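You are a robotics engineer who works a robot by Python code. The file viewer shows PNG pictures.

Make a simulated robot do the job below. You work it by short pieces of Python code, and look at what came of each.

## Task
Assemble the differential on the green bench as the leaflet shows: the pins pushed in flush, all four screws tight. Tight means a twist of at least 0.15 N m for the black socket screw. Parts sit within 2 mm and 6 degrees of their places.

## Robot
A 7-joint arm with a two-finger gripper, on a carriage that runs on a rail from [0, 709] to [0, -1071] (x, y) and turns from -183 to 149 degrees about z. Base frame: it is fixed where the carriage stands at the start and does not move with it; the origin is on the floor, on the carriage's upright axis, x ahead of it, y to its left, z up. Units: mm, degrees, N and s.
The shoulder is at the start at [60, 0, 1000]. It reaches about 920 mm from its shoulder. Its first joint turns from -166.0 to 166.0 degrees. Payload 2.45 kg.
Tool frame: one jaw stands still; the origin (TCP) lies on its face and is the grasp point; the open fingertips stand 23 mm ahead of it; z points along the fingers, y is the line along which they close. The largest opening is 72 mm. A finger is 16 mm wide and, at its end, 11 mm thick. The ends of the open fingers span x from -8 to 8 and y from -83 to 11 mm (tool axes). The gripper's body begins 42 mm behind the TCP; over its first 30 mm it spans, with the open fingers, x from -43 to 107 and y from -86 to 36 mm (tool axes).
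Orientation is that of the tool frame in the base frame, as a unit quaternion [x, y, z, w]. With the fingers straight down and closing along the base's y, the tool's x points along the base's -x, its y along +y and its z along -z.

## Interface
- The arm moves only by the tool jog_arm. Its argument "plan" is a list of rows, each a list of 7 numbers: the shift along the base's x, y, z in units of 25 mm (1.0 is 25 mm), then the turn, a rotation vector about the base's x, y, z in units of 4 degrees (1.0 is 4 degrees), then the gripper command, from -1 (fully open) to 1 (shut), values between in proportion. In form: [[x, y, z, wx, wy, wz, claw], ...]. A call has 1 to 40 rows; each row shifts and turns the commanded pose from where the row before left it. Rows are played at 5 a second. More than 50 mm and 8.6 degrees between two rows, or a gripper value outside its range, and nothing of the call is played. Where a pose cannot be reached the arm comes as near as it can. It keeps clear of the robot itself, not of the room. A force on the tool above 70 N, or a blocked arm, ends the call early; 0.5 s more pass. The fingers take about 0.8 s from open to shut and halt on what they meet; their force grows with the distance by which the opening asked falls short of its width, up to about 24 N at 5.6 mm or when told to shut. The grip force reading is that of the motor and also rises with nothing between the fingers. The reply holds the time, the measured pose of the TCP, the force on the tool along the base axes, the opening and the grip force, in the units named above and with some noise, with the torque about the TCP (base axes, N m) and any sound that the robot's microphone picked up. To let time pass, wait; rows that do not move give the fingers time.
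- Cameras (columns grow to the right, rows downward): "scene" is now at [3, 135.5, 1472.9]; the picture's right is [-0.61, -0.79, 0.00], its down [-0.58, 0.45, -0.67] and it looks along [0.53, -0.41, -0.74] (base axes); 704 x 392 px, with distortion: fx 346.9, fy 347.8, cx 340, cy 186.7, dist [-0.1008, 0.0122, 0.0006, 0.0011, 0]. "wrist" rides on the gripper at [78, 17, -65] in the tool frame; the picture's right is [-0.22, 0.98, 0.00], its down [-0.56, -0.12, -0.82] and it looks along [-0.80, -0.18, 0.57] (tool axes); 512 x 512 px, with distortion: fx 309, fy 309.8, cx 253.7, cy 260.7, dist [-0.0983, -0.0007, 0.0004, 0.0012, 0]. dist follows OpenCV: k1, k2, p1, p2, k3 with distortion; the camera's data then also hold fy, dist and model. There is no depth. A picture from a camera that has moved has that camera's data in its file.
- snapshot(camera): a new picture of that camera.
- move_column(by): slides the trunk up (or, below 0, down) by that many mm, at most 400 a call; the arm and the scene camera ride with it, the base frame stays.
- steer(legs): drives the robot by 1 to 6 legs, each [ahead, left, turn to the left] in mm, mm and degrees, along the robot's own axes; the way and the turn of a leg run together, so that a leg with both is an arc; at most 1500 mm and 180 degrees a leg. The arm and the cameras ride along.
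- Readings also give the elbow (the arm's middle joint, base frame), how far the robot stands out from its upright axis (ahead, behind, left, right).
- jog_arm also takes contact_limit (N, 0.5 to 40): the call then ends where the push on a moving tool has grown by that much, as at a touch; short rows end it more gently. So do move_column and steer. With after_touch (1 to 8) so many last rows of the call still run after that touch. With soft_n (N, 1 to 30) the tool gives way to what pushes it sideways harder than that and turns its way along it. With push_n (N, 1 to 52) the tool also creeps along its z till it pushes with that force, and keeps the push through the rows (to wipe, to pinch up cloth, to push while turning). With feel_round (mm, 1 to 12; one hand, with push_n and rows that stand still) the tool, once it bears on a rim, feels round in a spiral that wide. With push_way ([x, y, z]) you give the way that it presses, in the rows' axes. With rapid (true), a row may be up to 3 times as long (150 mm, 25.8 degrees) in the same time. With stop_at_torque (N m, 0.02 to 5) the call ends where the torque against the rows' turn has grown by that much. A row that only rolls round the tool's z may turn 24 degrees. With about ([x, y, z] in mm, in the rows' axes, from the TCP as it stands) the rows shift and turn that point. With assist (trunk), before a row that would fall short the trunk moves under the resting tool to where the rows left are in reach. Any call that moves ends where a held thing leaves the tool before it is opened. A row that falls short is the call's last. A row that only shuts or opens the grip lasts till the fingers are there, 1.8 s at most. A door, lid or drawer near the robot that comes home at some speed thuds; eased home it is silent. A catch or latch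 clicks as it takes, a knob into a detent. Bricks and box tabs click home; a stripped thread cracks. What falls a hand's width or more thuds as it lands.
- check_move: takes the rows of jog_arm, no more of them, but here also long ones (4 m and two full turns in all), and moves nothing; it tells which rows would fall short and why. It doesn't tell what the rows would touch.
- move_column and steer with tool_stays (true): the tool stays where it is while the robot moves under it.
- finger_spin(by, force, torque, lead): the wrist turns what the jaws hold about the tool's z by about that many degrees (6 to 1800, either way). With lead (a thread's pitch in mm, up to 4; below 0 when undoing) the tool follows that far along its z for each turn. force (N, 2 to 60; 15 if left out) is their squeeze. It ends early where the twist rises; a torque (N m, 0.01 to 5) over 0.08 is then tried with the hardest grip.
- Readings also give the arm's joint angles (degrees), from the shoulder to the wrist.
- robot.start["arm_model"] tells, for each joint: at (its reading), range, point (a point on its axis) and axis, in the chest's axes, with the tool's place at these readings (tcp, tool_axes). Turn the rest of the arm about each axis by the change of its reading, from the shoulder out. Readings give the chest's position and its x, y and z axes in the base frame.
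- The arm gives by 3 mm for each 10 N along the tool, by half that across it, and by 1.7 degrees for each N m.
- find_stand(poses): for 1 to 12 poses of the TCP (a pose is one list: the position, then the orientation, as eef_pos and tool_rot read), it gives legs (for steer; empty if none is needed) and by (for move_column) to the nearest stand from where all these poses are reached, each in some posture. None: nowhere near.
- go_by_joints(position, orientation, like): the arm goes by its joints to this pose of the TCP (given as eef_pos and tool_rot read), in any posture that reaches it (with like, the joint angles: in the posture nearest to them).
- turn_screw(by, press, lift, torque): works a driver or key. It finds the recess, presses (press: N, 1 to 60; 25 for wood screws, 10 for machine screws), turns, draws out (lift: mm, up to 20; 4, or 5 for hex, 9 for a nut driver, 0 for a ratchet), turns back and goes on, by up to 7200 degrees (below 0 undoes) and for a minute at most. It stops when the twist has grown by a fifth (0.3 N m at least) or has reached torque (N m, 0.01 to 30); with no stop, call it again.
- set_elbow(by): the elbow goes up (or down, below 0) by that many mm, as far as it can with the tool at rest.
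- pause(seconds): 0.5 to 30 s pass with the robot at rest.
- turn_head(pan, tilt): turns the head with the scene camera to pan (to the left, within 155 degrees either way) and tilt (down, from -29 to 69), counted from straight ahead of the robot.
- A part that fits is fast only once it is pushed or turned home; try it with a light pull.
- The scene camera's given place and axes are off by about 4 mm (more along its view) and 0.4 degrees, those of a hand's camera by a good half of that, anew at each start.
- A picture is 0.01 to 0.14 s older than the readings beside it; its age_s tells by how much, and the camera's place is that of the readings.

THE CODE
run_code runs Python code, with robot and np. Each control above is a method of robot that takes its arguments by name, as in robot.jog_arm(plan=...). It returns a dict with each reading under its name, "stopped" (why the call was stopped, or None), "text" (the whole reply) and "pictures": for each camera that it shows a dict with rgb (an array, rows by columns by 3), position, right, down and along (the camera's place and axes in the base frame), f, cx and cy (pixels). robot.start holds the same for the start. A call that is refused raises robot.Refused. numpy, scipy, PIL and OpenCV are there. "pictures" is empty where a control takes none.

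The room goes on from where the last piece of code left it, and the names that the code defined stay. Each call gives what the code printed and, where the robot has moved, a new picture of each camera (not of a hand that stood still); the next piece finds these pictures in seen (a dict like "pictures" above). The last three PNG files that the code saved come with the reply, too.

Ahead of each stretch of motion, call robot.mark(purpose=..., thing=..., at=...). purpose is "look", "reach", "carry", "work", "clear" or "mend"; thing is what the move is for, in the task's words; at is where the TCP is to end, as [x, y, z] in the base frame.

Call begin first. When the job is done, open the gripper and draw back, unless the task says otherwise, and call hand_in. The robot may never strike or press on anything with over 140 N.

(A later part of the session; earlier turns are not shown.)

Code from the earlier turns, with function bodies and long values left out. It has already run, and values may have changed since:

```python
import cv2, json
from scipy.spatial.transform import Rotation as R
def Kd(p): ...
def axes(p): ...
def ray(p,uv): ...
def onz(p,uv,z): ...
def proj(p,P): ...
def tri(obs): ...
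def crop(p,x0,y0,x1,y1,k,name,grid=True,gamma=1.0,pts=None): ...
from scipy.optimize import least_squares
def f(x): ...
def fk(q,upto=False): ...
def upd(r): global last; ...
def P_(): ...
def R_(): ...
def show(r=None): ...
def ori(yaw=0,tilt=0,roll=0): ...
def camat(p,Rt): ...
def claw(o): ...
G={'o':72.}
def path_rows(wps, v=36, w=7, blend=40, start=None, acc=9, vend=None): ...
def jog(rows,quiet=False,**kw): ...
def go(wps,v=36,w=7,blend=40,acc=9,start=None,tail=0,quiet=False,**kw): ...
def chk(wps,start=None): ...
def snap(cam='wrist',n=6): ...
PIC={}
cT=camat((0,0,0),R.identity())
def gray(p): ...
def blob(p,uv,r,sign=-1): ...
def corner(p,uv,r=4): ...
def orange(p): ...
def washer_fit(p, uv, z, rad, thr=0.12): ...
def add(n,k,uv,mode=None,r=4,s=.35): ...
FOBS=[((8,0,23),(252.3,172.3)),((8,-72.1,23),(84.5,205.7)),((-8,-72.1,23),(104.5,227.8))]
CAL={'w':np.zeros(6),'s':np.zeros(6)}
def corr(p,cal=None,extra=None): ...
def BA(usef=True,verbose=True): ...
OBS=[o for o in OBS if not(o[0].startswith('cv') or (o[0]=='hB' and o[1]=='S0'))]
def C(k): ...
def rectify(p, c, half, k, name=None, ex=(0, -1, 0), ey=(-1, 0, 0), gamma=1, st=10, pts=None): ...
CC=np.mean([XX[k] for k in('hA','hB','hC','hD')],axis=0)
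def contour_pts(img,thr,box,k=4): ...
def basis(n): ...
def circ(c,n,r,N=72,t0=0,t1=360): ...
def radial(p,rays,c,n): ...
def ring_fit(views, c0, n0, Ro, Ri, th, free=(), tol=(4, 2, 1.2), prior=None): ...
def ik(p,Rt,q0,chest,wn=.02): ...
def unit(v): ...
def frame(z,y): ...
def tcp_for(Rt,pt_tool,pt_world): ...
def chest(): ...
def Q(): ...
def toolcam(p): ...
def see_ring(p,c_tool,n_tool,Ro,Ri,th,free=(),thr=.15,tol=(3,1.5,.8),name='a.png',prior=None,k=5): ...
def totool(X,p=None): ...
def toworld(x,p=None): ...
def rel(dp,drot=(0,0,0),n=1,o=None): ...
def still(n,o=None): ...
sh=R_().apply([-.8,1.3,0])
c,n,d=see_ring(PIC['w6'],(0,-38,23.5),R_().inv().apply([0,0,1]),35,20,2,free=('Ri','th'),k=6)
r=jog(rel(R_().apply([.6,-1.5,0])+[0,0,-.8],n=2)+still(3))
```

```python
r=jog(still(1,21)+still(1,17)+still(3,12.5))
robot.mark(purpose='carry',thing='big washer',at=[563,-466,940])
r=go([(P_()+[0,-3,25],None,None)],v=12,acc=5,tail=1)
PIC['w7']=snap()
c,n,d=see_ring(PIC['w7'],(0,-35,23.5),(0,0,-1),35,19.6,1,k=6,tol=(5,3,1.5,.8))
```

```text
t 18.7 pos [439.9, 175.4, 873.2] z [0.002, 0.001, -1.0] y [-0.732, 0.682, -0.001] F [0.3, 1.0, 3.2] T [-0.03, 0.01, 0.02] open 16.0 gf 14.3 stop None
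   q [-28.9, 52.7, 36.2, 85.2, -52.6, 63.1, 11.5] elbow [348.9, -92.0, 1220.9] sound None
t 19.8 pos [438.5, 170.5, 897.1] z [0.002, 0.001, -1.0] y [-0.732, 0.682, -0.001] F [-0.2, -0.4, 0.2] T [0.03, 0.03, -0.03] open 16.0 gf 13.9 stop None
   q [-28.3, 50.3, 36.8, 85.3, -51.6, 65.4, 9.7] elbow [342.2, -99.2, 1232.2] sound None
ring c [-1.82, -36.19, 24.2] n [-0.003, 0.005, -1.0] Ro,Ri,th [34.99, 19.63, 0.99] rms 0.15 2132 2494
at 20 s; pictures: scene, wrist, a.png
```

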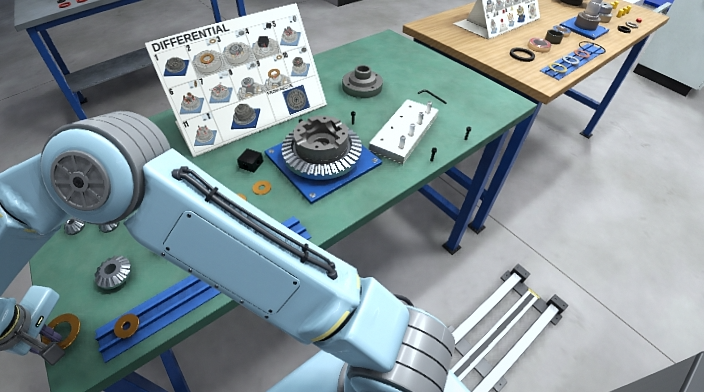

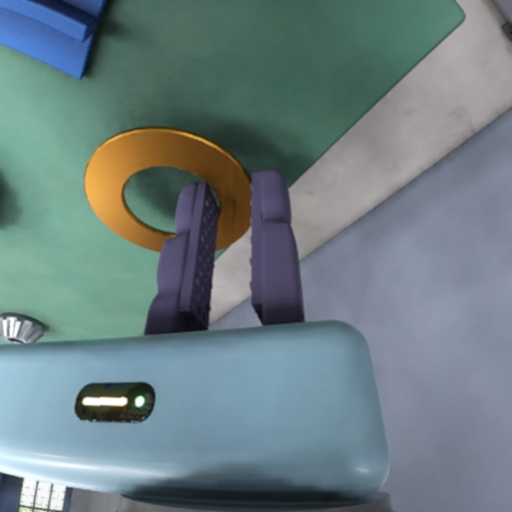

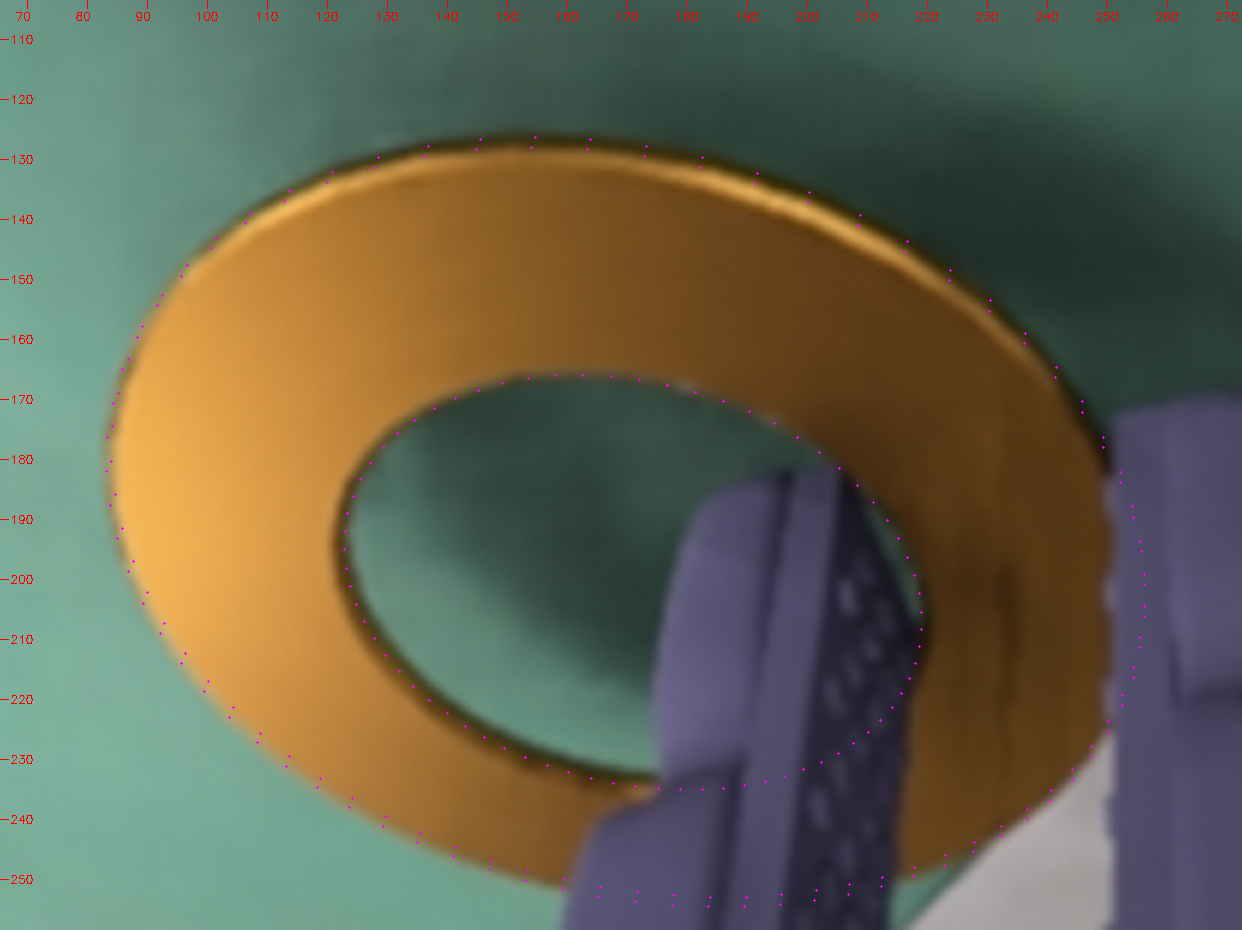

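```python
Rp=ori(0,0)
pp=tcp_for(Rp,(0,-34.5,22),(CC[0],CC[1],CC[2]+2+16))
print(pp)
wps=[((470,60,985),ori(38,0),None),(pp+[-5,50,25],ori(3,0),None),(pp,Rp,None)]
print(chk(wps))
r=go(wps,v=32,acc=6,tail=2)
PIC['w8']=snap();PIC['s8']=snap('scene')
c,n,d=see_ring(PIC['w8'],(0,-35,23.5),(0,0,-1),35,19.6,1,k=6,tol=(3,1.5,.8),name=None)
crop(PIC['w8'],0,20,340,340,4,'a.png')
```

```text
[ 562.7 -466.9  976.6]
every row is in reach
t 25.6 pos [562.1, -464.1, 978.2] z [-0.006, 0.002, -1.0] y [-0.002, 1.0, 0.002] F [-0.1, -0.7, -0.9] T [0.01, 0.01, -0.02] open 16.0 gf 14.1 stop None
   q [38.6, 35.5, 27.1, 93.0, -36.5, 66.1, -23.6] elbow [277.2, -425.4, 1312.1] sound None
ring c [-0.71, -35.45, 22.92] n [-0.0, -0.005, -1.0] Ro,Ri,th [35.01, 18.92, 1.07] rms 0.27 2165 2549
at 26 s; pictures: scene, wrist, a.png
```

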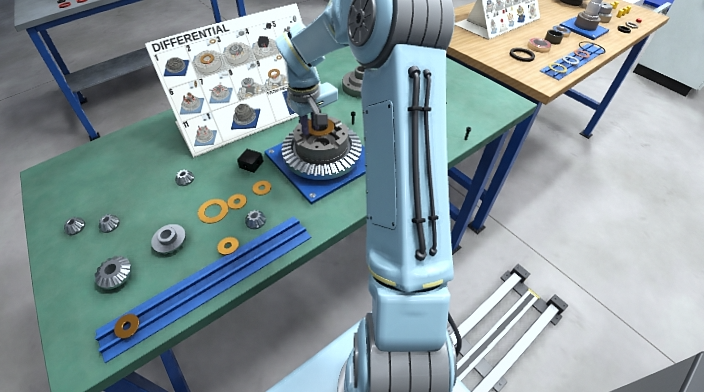

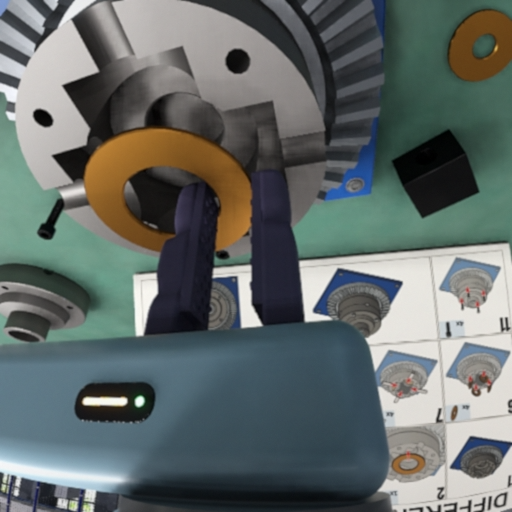

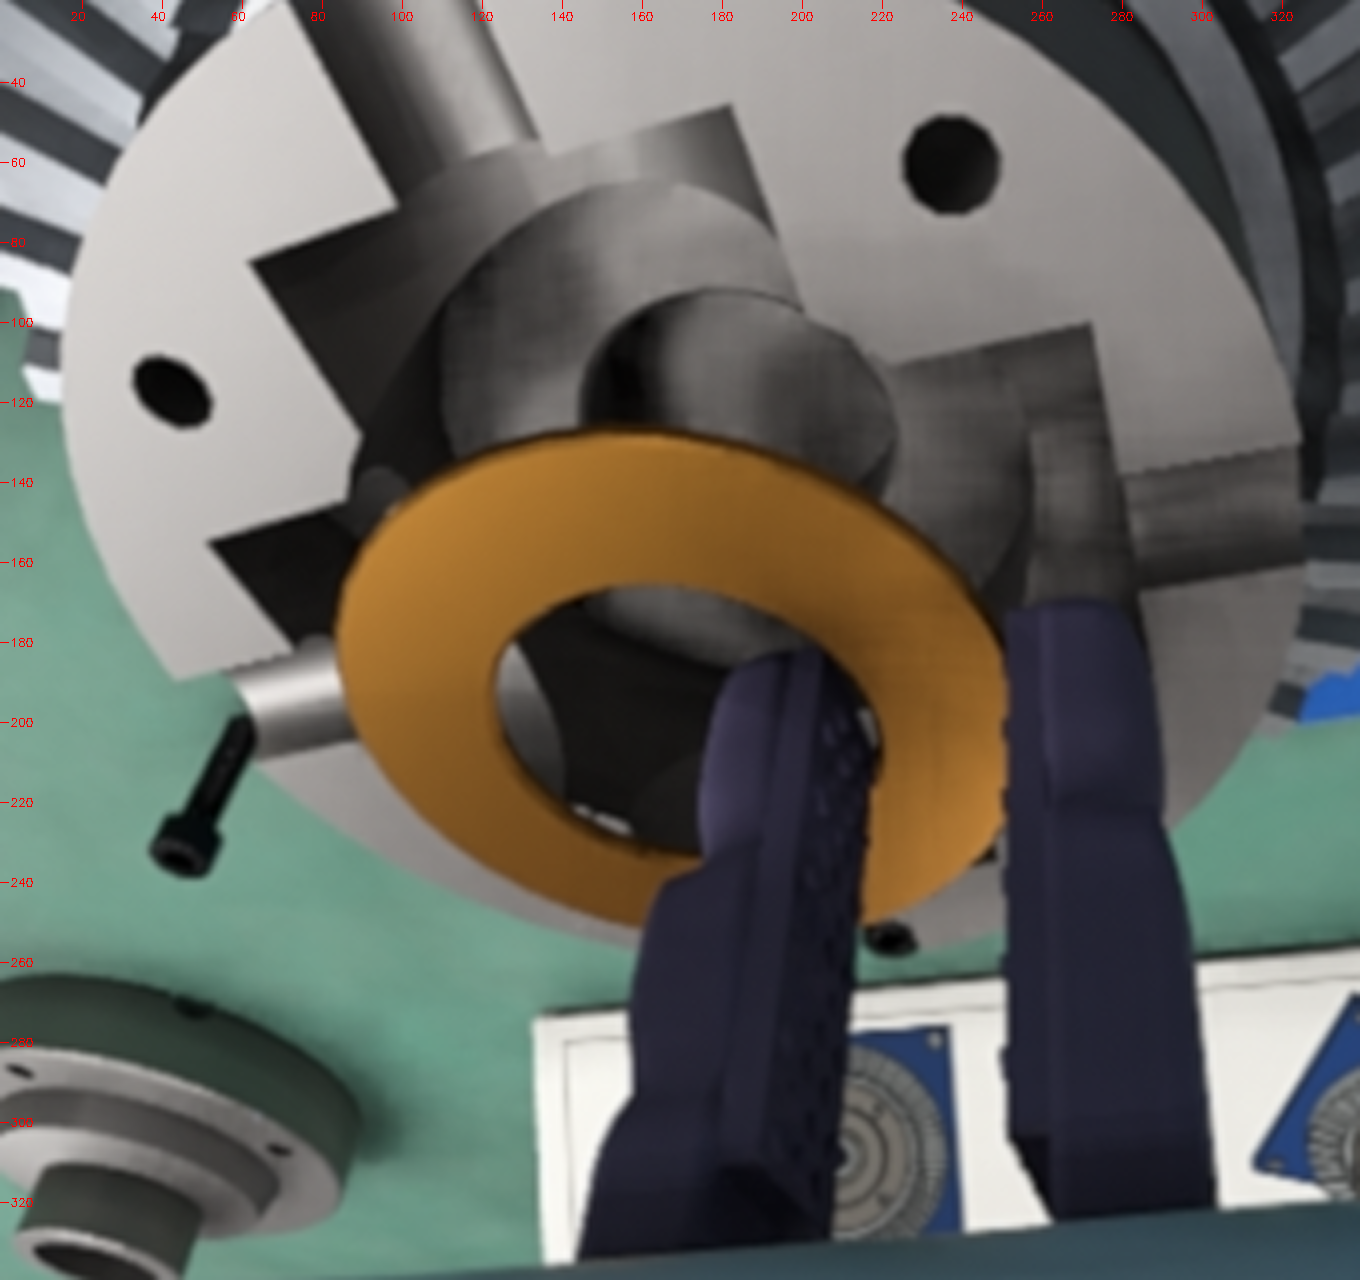

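```python
add('hA','w8',(42.7,117.2),'d',15);add('hB','w8',(237.3,60.5),'d',17)
for n,a,b in [('pN-',(61.3,84.7),(316.5,156)),('pN+',(182.3,45.2),(387.7,144.8)),('pL-',(272,100),(420,170.7))]:
    add(n,'w8',a,'c',s=.5);add(n,'w2',b,'c',s=.5)
add('lBR','w8',(132.5,273.7),'c',s=.6)
add('cv1','w2',(125.2,288.4),'d',4);add('cv2','w2',(173.7,307),'d',4);add('cv1','w8',(4.5,287.3),s=.5);add('cv2','w8',(69.3,306.8),'d',4)
c=washer_fit(C(PIC['w8']),np.array((484,46)),848.5,22);OBS.append(('wB','w8',proj(C(PIC['w8']),[c[0],c[1],848.5]),.5))
for k,uv in [('w4',(216,243)),('s4',(68,336)),('w5',(170,182)),('w6',(162,186))]:
    pp_=dict(C(PIC[k]));c=washer_fit(pp_,np.array(uv),849,35);print(k,c);OBS.append(('wBig2',k,proj(pp_,[c[0],c[1],849]),.5))
ZC={'wA':851.2,'wB':851.2,'wBig':851.2,'wBig2':851.2}
def BA(verbose=True,ps=.9):
    names=sorted(set(o[0] for o in OBS));ks=sorted(set(o[1] for o in OBS))
    X0=[tri([(corr(PIC[k]),uv) for m,k,uv,s in OBS if m==n])[0] for n in names]
    def un(x): return {'w':x[:6],'s':x[6:12]},x[12:15],x[15:15+6*len(ks)].reshape(-1,6),x[15+6*len(ks):].reshape(-1,3)
    byk=[[o for o in OBS if o[1]==k] for k in ks];idx=[[names.index(o[0]) for o in oo] for oo in byk]
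    def res(x):
        cal,fo,E,X=un(x);out=[]
        for j,k in enumerate(ks):
            oo=byk[j];c=corr(PIC[k],cal,E[j])
            out.append(((np.atleast_2d(proj(c,X[idx[j]]))-np.array([o[2] for o in oo]))/np.array([o[3] for o in oo])[:,None]).ravel())
        out.append(((proj(corr(cT,cal),[np.array(f[0])+[np.sign(f[0][0])*fo[0],fo[1],fo[2]] for f in FOBS])-np.array([f[1] for f in FOBS]))/.7).ravel())
        out+= [fo/[.6,.3,.5],cal['w']/[2,2,3,.25,.25,.25],cal['s']/[3,3,6,.4,.4,.4],(E/[ps,ps,ps*.7,.1,.1,.1]).ravel(),[(X[names.index(n)][2]-z)/.6 for n,z in ZC.items()]]
        return np.concatenate(out)
    r=least_squares(res,np.r_[CAL['w'],CAL['s'],np.zeros(3+6*len(ks)),np.ravel(X0)],loss='soft_l1',f_scale=2)
    cal,fo,E,X=un(r.x);sd=np.sqrt(np.diag(np.linalg.inv(r.jac.T@r.jac)))
    if verbose:
        print('cost',r.cost,len(r.fun));print({k:np.round(v,2).tolist() for k,v in cal.items()},'sd',np.round(sd[:12],2).tolist(),'fo',fo)
        for k,e in zip(ks,E):print(k,np.round(e,2).tolist())
        for n,x in zip(names,X):print(n,x)
    return cal,dict(zip(names,X)),dict(zip(ks,E))
cal,XX,EE=BA();CAL.update(cal)
CC=np.mean([XX[k] for k in('hA','hB','hC','hD')],axis=0);print(CC)
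```

```text
w4 [466.7 147.9  35.4]
s4 [468.3 148.8  35.1]
w5 [467.3 148.3  35.7]
w6 [468.1 148.9  35.2]
cost 19.527998494464573 247
{'w': [-1.37, 3.12, -2.55, -0.03, 0.14, 0.22], 's': [-2.92, 0.79, 4.46, -0.09, -0.55, -0.09]} sd [0.46, 0.51, 0.59, 0.12, 0.11, 0.11, 2.24, 2.21, 1.66, 0.16, 0.15, 0.13] fo [-0.6 -0.  -0.3]
S0 [0.2, 0.03, 0.06, -0.01, -0.04, 0.0]
W0 [0.02, -0.54, 0.03, 0.08, -0.0, -0.04]
s1 [0.18, 0.06, -0.06, 0.02, -0.01, -0.0]
s4 [-0.22, 0.08, -0.06, 0.0, 0.04, 0.02]
w1 [-0.08, 0.26, -0.21, 0.01, 0.02, -0.02]
w2 [0.06, -0.23, 0.9, -0.13, -0.07, 0.04]
w3 [-0.19, 0.62, -0.27, 0.06, 0.04, 0.02]
w4 [0.29, 0.09, 0.13, 0.0, -0.02, 0.0]
w5 [0.16, 0.16, 0.1, 0.0, -0.01, 0.0]
w6 [-0.23, -0.34, -0.15, -0.01, 0.01, -0.01]
w8 [-0.19, -0.19, 0.2, -0.01, 0.0, 0.01]
b1 [ 501.8 -652.5  875.8]
b2 [ 523.  -708.9  875. ]
b3 [ 543.6 -764.9  875.3]
b4 [ 565.6 -823.   873.6]
boltNL [ 466.  -404.6  860.7]
boltNR [ 465.8 -596.9  859.9]
cv1 [ 709.7 -801.6  875. ]
cv2 [ 769.7 -752.1  875.4]
hA [ 523.2 -539.9  938. ]
hB [ 523.  -462.   938.6]
hC [ 601.  -462.   938.5]
hD [ 601.4 -540.   937.8]
lBR [ 748.5 -650.6  852.7]
pL- [ 538.8 -453.2  938.7]
pN+ [ 514.3 -477.7  938.5]
pN- [ 514.5 -524.   938.3]
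wA [ 566.  -257.4  851.1]
wB [ 568.8 -325.9  851. ]
wBig [ 575.1 -200.8  851.1]
wBig2 [465.7 148.  851.2]
wC [ 465.5 -187.1  853.1]
[ 562.1 -501.   938.2]
at 26 s; pictures: none, as the robot has not moved
```

```python
w=toworld((0,-34.8,22));d=CC-w;print(w,d)
tgt=P_()+[d[0],d[1],0];tgt[2]=CC[2]-19.5+23
robot.mark(purpose='carry',thing='big washer',at=tgt.tolist())
r=jog(rel([d[0],d[1],-10],n=3)+rel((0,0,tgt[2]-P_()[2]+10),n=8),contact_limit=2.5)
PIC['w9']=snap()
```

```text
[ 562.  -498.9  956.1] [  0.1  -2.1 -17.9]
t 28.6 pos [563.5, -469.2, 940.7] z [-0.006, 0.002, -1.0] y [-0.002, 1.0, 0.002] F [0.4, -0.3, -0.3] T [0.01, 0.03, -0.03] open 16.0 gf 13.6 stop stopped in row 11: the force on the tool changed by as much as was asked; the commanded pose now lies on the row's line, as far along as the tool got
   q [38.0, 38.4, 25.8, 94.7, -36.4, 60.6, -20.9] elbow [288.4, -435.0, 1296.0] sound None
at 29 s; pictures: scene, wrist
```

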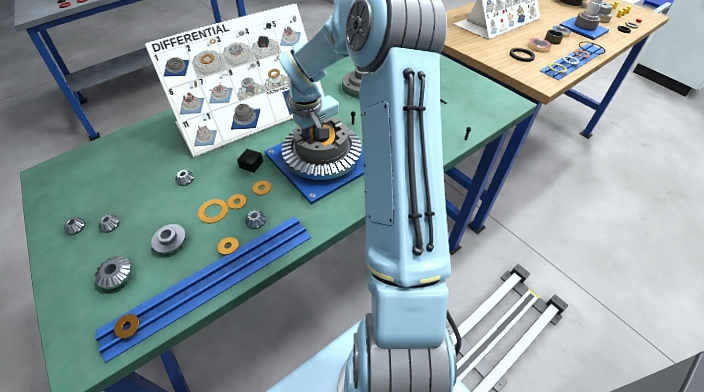

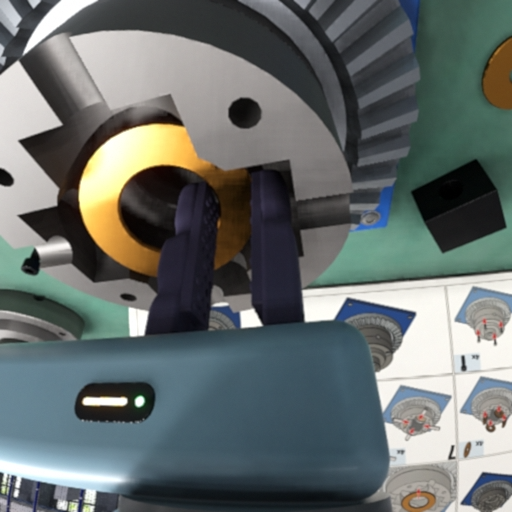

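```python
c,n,d=see_ring(PIC['w9'],(0,-33,12),(0,-.4,-1),34.9,19.6,1,k=6,tol=(8,5,3,1.5,.8))
print(toworld(c),R_().apply(n))
crop(PIC['w9'],0,60,340,330,4,'b.png',gamma=.7)
```

```text
ring c [75.89, 14.42, -64.91] n [0.361, -0.263, -0.895] Ro,Ri,th [1.25, 1.18, 0.97] rms 0.19 3602 3602
[ 488.  -455.1 1006.1] [-0.4 -0.3  0.9]
at 29 s; pictures: a.png, b.png
```

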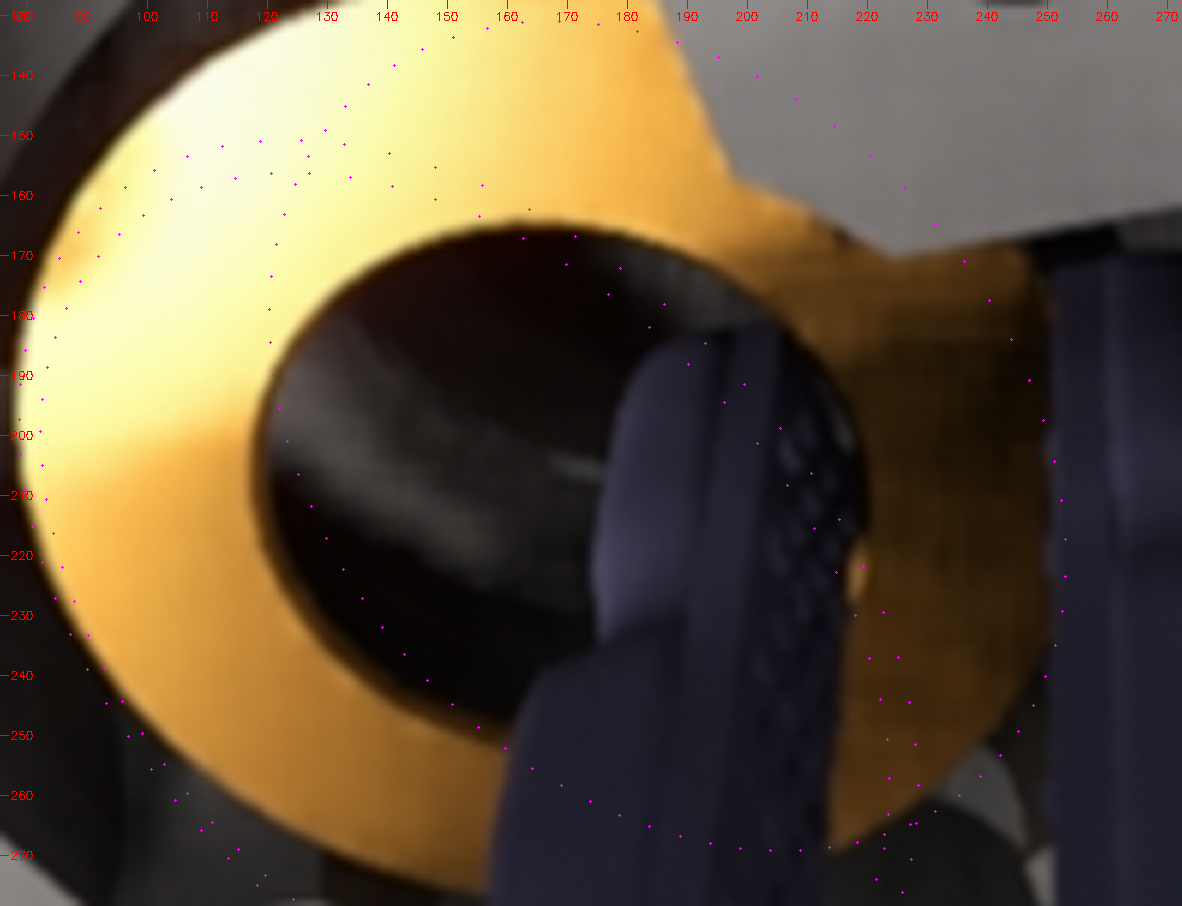

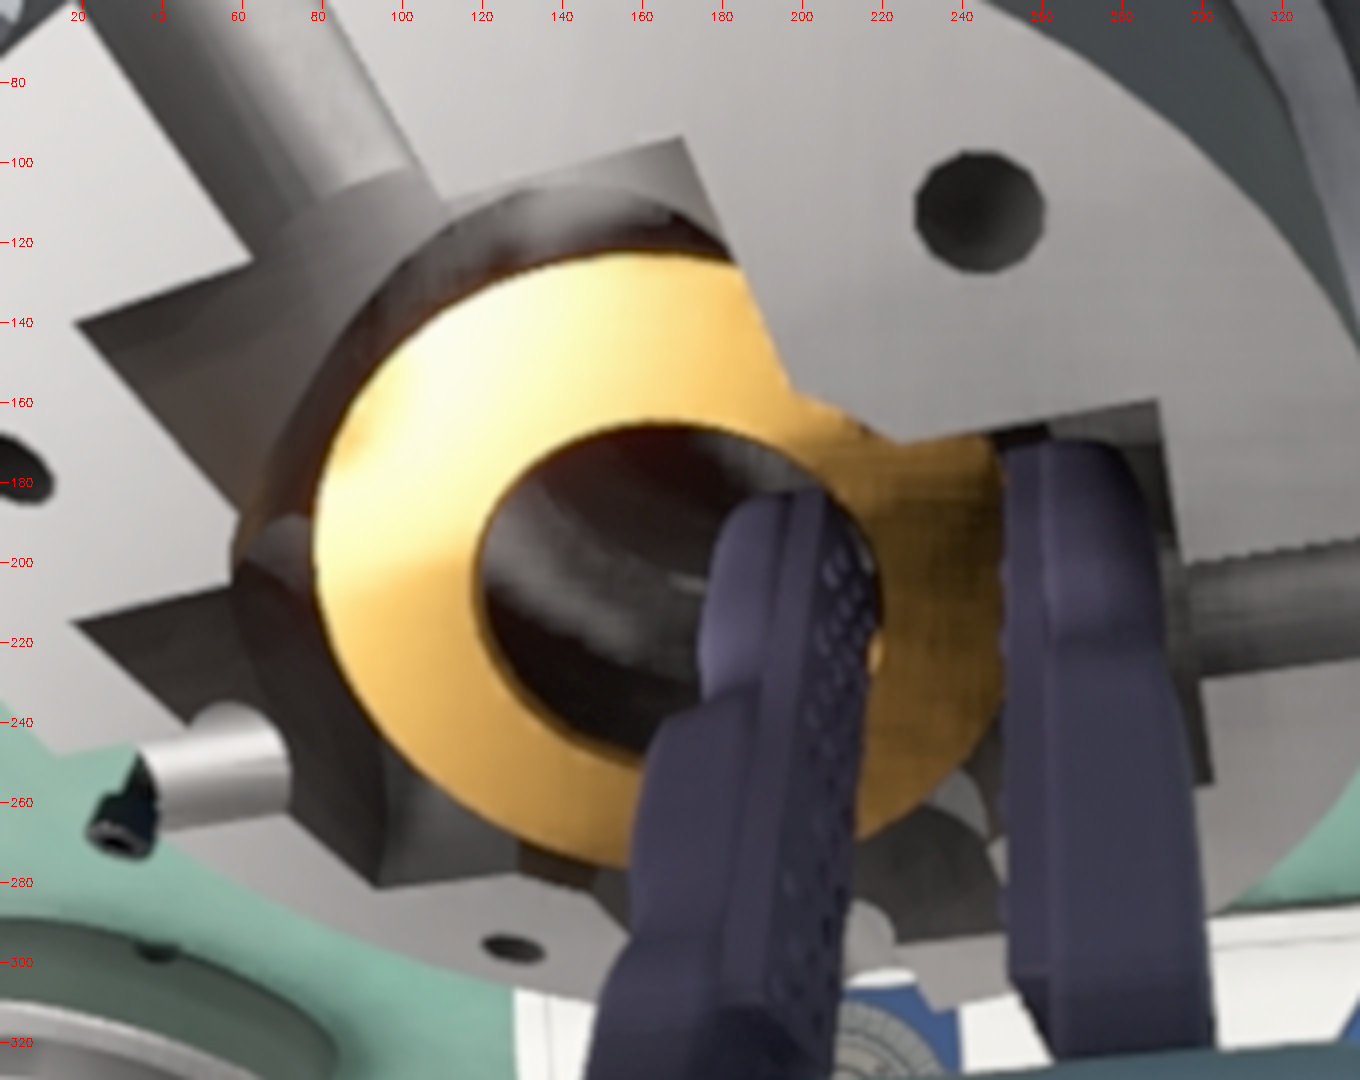

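```python
r=jog(rel((-1.3,2.5,0.5),n=2)+still(1))
robot.mark(purpose='clear',thing='big washer',at=[562,-467,985])
r=jog(still(3,24)+rel((0,0,6),n=1,o=24)+rel((0,0,36),n=3,o=24)+still(1,24))
PIC['w10']=snap()
crop(PIC['w10'],0,20,340,300,4,'b.png',gamma=.7)
```

```text
t 29.4 pos [563.4, -465.4, 941.0] z [-0.006, 0.002, -1.0] y [-0.004, 1.0, 0.002] F [-0.1, 0.4, -0.7] T [0.03, 0.01, 0.0] open 16.0 gf 13.7 stop None
   q [37.8, 38.1, 25.9, 95.1, -36.3, 60.5, -20.6] elbow [291.0, -434.6, 1294.0] sound None
t 31.6 pos [563.4, -466.0, 983.5] z [-0.004, 0.002, -1.0] y [-0.002, 1.0, 0.002] F [0.8, 0.6, 0.1] T [0.0, -0.01, -0.01] open 23.9 gf 0.0 stop None
   q [38.2, 35.0, 26.5, 92.4, -36.0, 66.9, -24.5] elbow [274.6, -423.3, 1312.9] sound None
at 32 s; pictures: scene, wrist, b.png
```

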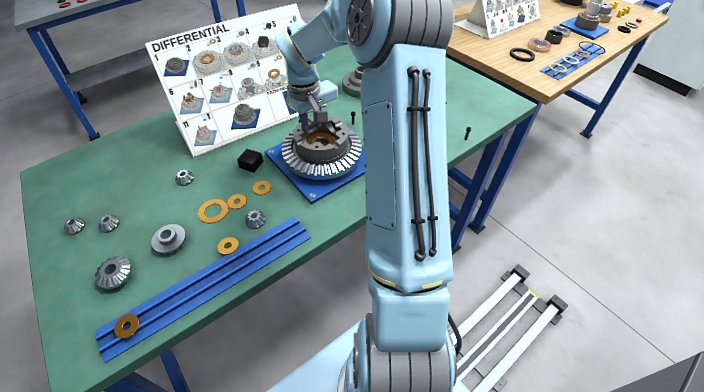

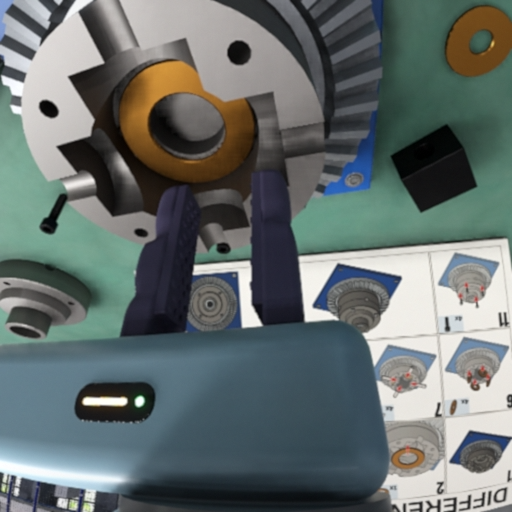

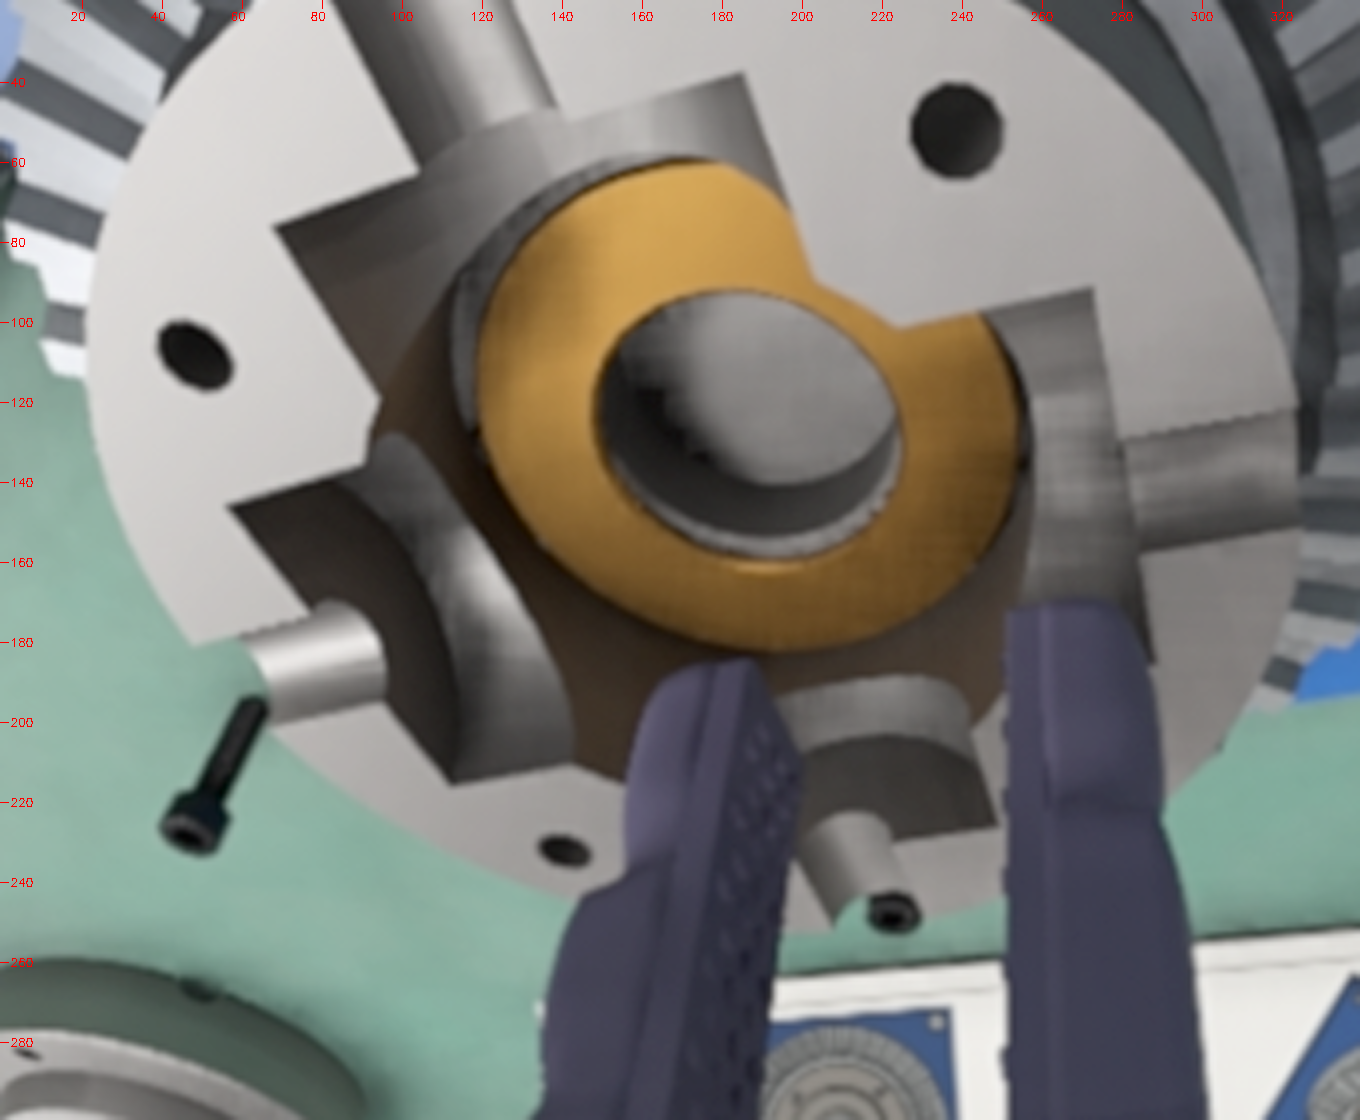

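```python
def ring_fit(views,c0,n0,Ro,Ri,th,free=(),tol=(4,2,1.2),prior=None,verbose=True):
    a,b,n0=basis(n0);x=np.r_[c0,0,0,Ro,Ri,th].astype(float);x0=x.copy()
    rs=[(p,np.atleast_2d(ray(p,pts))) for p,pts in views];D0=[np.linalg.norm(p['position']-x[:3]) for p,_ in views]
    sig=np.array([20,20,20,.6,.6,.005,.005,.005]) if prior is None else np.array(prior,float)
    for f in free: sig[{'Ro':5,'Ri':6,'th':7}[f]]=2
    def dd(x):
        n=n0+x[3]*a+x[4]*b;n/=np.linalg.norm(n);out=[]
        for (p,v),D in zip(rs,D0):
            r=np.array([radial(p,v,x[:3]+s*n*x[7]/2,n) for s in(-1,0,1)])
            do=r.min(0)-x[5];di=r.max(0)-x[6];out.append(np.where(abs(do)<abs(di),do,di)*D/np.linalg.norm(p['position']-x[:3]))
        return np.concatenate(out)
    def rob(e): return np.sign(e)*np.sqrt(2*(np.sqrt(1+e*e)-1))
    for t in tol:
        m=abs(dd(x))<t
        x=least_squares(lambda x:np.r_[rob(dd(x)[m]/.3)/np.sqrt(8),(x-x0)/sig],x).x
    n=n0+x[3]*a+x[4]*b;n/=np.linalg.norm(n)
    if verbose: print('ring c',np.round(x[:3],2).tolist(),'n',np.round(n,3).tolist(),'Ro,Ri,th',np.round(x[5:],2).tolist(),'rms',round(float(np.std(dd(x)[m])),2),m.sum(),len(m))
    return x[:3],n,x[5:]
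# edge based model fit
def edge_find(img,uv,nrm,rng,pol=0,minc=4):
    t=np.arange(-rng-1,rng+1.01,.25);S=uv[:,None,:]+t[None,:,None]*nrm[:,None,:];tn=nrm[:,::-1]*[1,-1]
    im=img.astype(np.float32)
    v=np.mean([cv2.remap(im,(S[...,0]+k*tn[:,None,0]).astype(np.float32),(S[...,1]+k*tn[:,None,1]).astype(np.float32),cv2.INTER_CUBIC) for k in(-1,0,1)],axis=0)
    g=(v[:,8:]-v[:,:-8])/2;t=t[4:-4]
    g=np.linalg.norm(g,axis=2)/1.7 if g.ndim==3 else (abs(g) if pol==0 else g*pol)
    j=(g*(1-.3*(t/rng)**2)).argmax(1);ok=(j>0)&(j<len(t)-1);j=np.clip(j,1,len(t)-2);i=np.arange(len(j))
    a,b,c=g[i,j-1],g[i,j],g[i,j+1];off=t[j]+np.clip(.125*(a-c)/(a-2*b+c-1e-9),-.25,.25)
    H,W=img.shape[:2];ok&=(b>minc)&(uv[:,0]>rng+2)&(uv[:,1]>rng+2)&(uv[:,0]<W-rng-2)&(uv[:,1]<H-rng-2)
    return uv+off[:,None]*nrm,ok
def hand_mask(o):
    m=np.zeros((512,512),np.uint8)
    cv2.fillPoly(m,[np.array([(0,338),(350,316),(385,345),(394,470),(394,512),(0,512)])],1)
    cv2.fillPoly(m,[np.array([(248,168),(280,165),(294,195),(306,325),(248,328)])],1)
    q=corr(cT);pts=proj(q,[(x,-o-y,z) for x in(-8.3,8.3) for y,z in((-.5,23.7),(9,23.7),(12,12),(15,-42),(-.5,-42))])
    cv2.fillConvexPoly(m,cv2.convexHull(pts.round().astype(np.int32)),1)
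    return m>0
def model_fit(views,fn,x0,sig,rngs=(6,4,2.5,1.5),name=None,box=None,k=5,gamma=.7,minc=3,verbose=True):
    # fn(x,cam)-> list of (polyline Nx3, polarity); views: list of cams (with 'mask' optional)
    x=np.array(x0,float);x0=x.copy();sig=np.array(sig,float)
    def pr(x,p):
        cs=fn(x,p);U=[proj(p,c) for c,_ in cs];T=[np.gradient(u,axis=0) for u in U]
        u=np.vstack(U);t=np.vstack(T);t/=np.linalg.norm(t,axis=1)[:,None]+1e-9
        return u,np.c_[t[:,1],-t[:,0]]
    rob=lambda e:np.sign(e)*np.sqrt(np.log1p(e*e))
    for rg in rngs:
        D=[]
        for p in views:
            u,n=pr(x,p);img=p['rgb'].astype(np.float32);img=255*(img/255)**gamma
            e,ok=edge_find(img,u,n,rg,0,minc)
            if p.get('mask') is not None:
                ij=np.clip(u.round().astype(int),0,511);ok&=~p['mask'][ij[:,1],ij[:,0]]
            D.append((e,n,ok))
        def res(x,s=1): return np.concatenate([((pr(x,p)[0]-e)*n).sum(1)[ok] for p,(e,n,ok) in zip(views,D)])
        sc=max(.4,rg/4)
        r=least_squares(lambda x:np.r_[rob(res(x)/sc)*.6,(x-x0)/sig],x,x_scale=np.minimum(sig,1));x=r.x
    e=res(x)
    if verbose: print('fit',np.round(x,2).tolist(),'sd',np.round(np.sqrt(np.diag(np.linalg.inv(r.jac.T@r.jac))),2).tolist(),'med px',round(float(np.median(abs(e))),2),'n',len(e))
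    if name:
        u=pr(x,views[0])[0];bx=box or (u[:,0].min()-12,u[:,1].min()-12,u[:,0].max()+12,u[:,1].max()+12)
        kk=min(k,1300/(min(bx[2],704)-max(bx[0],0)),1100/(min(bx[3],512)-max(bx[1],0)))
        crop(views[0],*bx,kk,name,gamma=gamma,pts=u)
    return x
def seg(a,b,n=8): return np.linspace(np.array(a,float),np.array(b,float),n)
def Rz(d): return R.from_euler('z',d,degrees=True)
def case_curves(c,yaw=0,g=(55.15,3.55,47.8,23.1,66.3,7.1),holes=True,pock=True):
    out=[]
    for k in range(4):
        Rk=Rz(90*k+yaw);h=g[0]/2**.5
        L=[circ((h,h,0),(0,0,1),g[1],16)] if holes else []
        L+=[np.array([(g[4]*np.cos(t),g[4]*np.sin(t),0) for t in np.radians(np.linspace(10,80,20))])]
        for s in(-1,1):
            if pock: L+=[seg((30,s*g[3],0),(g[2]-1,s*g[3],0)),seg((g[2],s*8.5,0),(g[2],s*(g[3]-1),0))]
        out+=[(Rk.apply(l)+c,0) for l in L]
    return out
def V(p,extra_mask=None):
    q=C(p);q['mask']=hand_mask(p['open']) if p['rgb'].shape[0]==512 else None
    if extra_mask is not None:q['mask']=q['mask']|extra_mask
    return q
for k in['w2','w8','w9','w10']:
    om=cv2.dilate((orange(PIC[k])>.15).astype(np.uint8),np.ones((5,5)))>0
    x=model_fit([V(PIC[k],om)],lambda x,p:case_curves(x[:3],x[3],[55.15,*x[4:8],7.1]),[*CC,0,3.55,47.8,23.1,66.3],[3,3,3,1,.3,.5,.5,.5],name='a.png')
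xc10=x
pts=contour_pts(orange(PIC['w10']),.32,(110,50,260,186))
c,n,d=ring_fit([(C(PIC['w10']),pts)],np.array([563,-500,905.]),(0,0,1),34.6,19.6,1,free=('Ri',),tol=(3,1.5,.7))
print(c-xc10[:3]);crop(PIC['w10'],100,40,280,200,7,'b.png',pts=proj(C(PIC['w10']),np.vstack([circ(c,n,d[0]),circ(c,n,d[1])])),gamma=.7)
```

```text
fit [561.88, -500.28, 937.18, -0.19, 3.51, 47.76, 23.11, 66.22] sd [0.32, 0.1, 0.36, 0.08, 0.08, 0.13, 0.1, 0.15] med px 0.15 n 229
fit [562.53, -500.84, 937.68, -0.02, 3.83, 47.77, 23.18, 66.22] sd [0.1, 0.08, 0.16, 0.06, 0.06, 0.08, 0.06, 0.1] med px 0.13 n 156
fit [562.64, -502.13, 938.34, -0.06, 3.89, 47.75, 23.15, 66.16] sd [0.1, 0.07, 0.1, 0.05, 0.05, 0.07, 0.07, 0.09] med px 0.16 n 170
fit [562.4, -501.82, 938.14, 0.03, 3.76, 47.73, 23.11, 66.19] sd [0.1, 0.08, 0.16, 0.06, 0.06, 0.08, 0.07, 0.1] med px 0.15 n 189
ring c [563.39, -501.0, 907.87] n [-0.019, 0.043, 0.999] Ro,Ri,th [34.6, 19.11, 1.0] rms 0.25 1876 2335
[  1.    0.8 -30.3]
at 32 s; pictures: a.png, b.png
```

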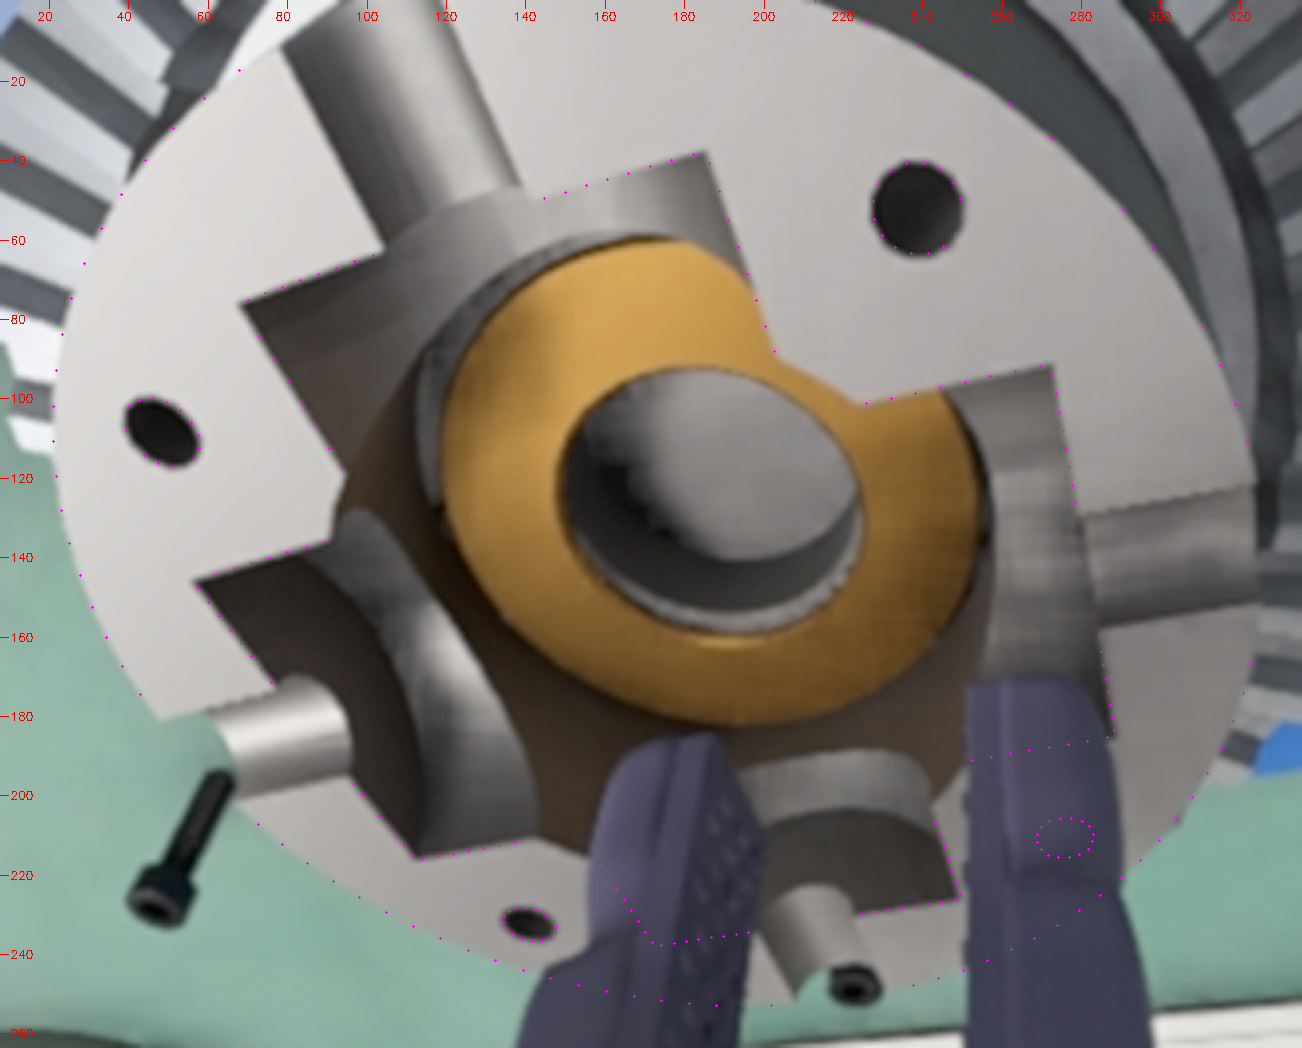

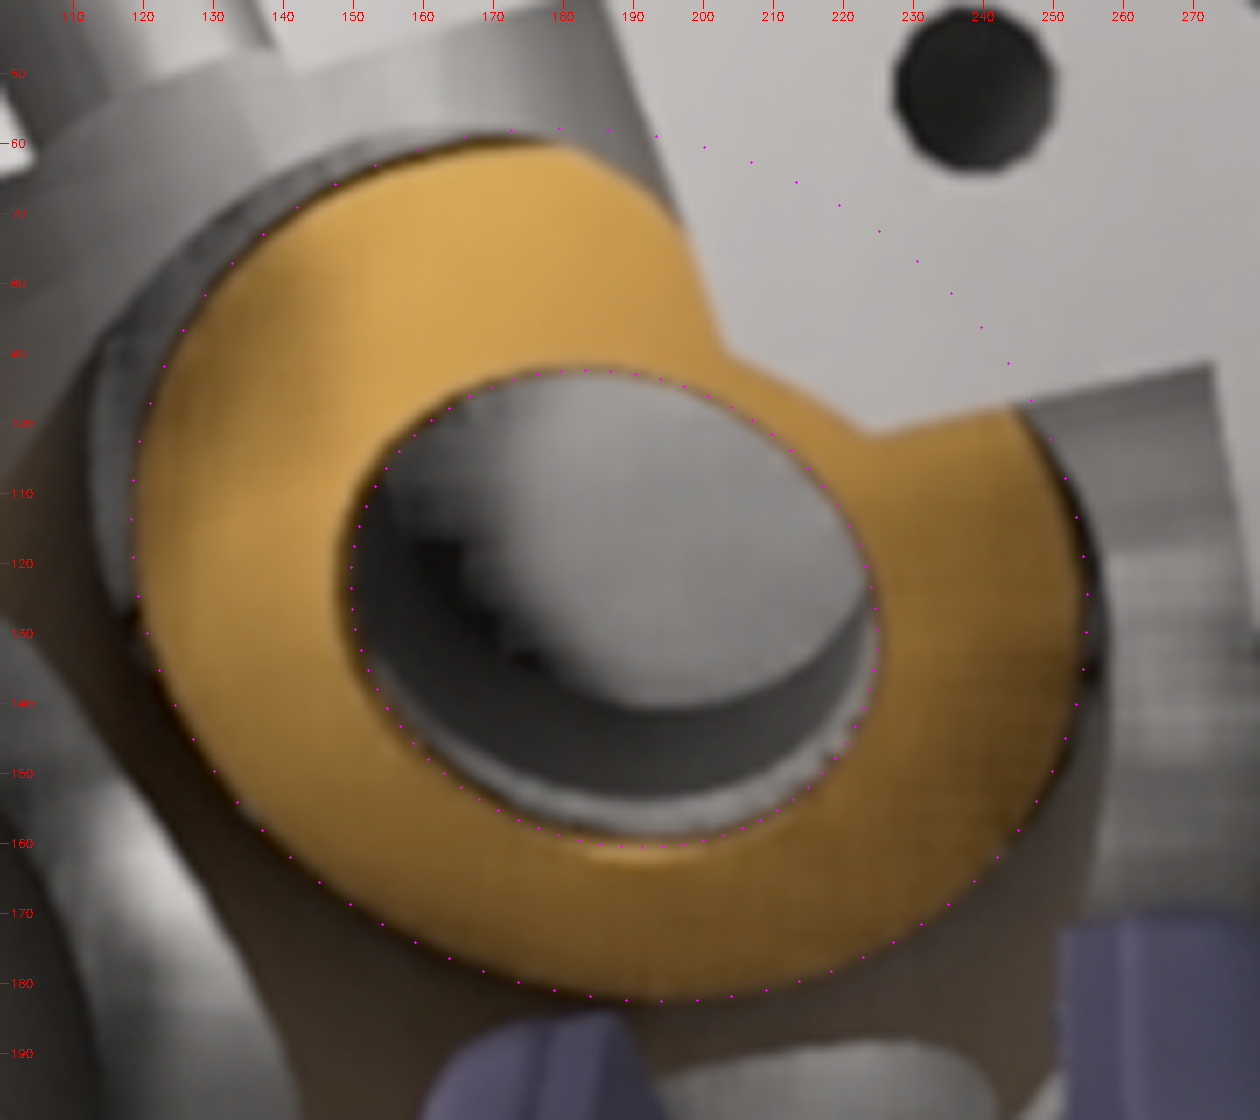

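```python
CC=np.array([562.4,-501.4,938.1])
CMD={'p':P_(),'R':R_()}
def jog(rows,quiet=False,**kw):
    for i in range(0,len(rows),40):
        ch=rows[i:i+40];r=upd(robot.jog_arm(plan=ch,**kw))
        if r['stopped'] or any(k in kw for k in('push_n','soft_n','feel_round')):
            CMD.update(p=P_(),R=R_())
            if r['stopped']:break
        else:
            ab=CMD['R'].inv().apply(kw['about']) if 'about' in kw else np.zeros(3)
            for w in ch:
                pt=CMD['p']+CMD['R'].apply(ab)+np.array(w[:3])*25;CMD['R']=R.from_rotvec(np.radians(np.array(w[3:6])*4))*CMD['R'];CMD['p']=pt-CMD['R'].apply(ab)
    G['o']=36*(1-rows[-1][6])
    if not quiet: show(r);print('   meas-cmd',P_()-CMD['p'],np.degrees((R_()*CMD['R'].inv()).as_rotvec()))
    return r
def go(wps,v=36,w=7,blend=40,acc=8,tail=0,quiet=False,**kw):
    rows,o=path_rows(wps,v,w,blend,(CMD['p'],CMD['R']),acc)
    rows+= [[0,0,0,0,0,0,claw(o)]]*tail
    return jog(rows,quiet,**kw)
gA=tri([(C('s1'),(110,268.2)),(C('S0'),(233.4,203.2))])[0];print(gA)
Rg=ori(0,0);pg=tcp_for(Rg,(0,-37,23),gA+[0,0,-17])
robot.mark(purpose='reach',thing='side gear',at=pg.tolist())
pre=pg+[0,0,40]
r=go([((555,-400,1000),Rg,30),(pre+[0,-40,25],Rg,31),(pre,Rg,31)],tail=2)
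PIC['w11']=snap();PIC['s11']=snap('scene')
crop(PIC['w11'],60,20,320,260,5,'a.png',gamma=.7)
```

```text
[537.6  32.4 882.5]
t 35.8 pos [536.9, 69.3, 927.3] z [-0.0, 0.002, -1.0] y [-0.002, 1.0, 0.002] F [0.9, 0.2, -0.2] T [-0.01, -0.03, -0.03] open 30.9 gf 0.1 stop None
   q [-20.1, 45.7, 26.8, 83.2, -40.7, 66.1, 34.4] elbow [349.4, -152.5, 1257.3] sound None
   meas-cmd [-0.7 -0.1 -1.2] [0.1 0.  0.1]
at 36 s; pictures: scene, wrist, a.png
```

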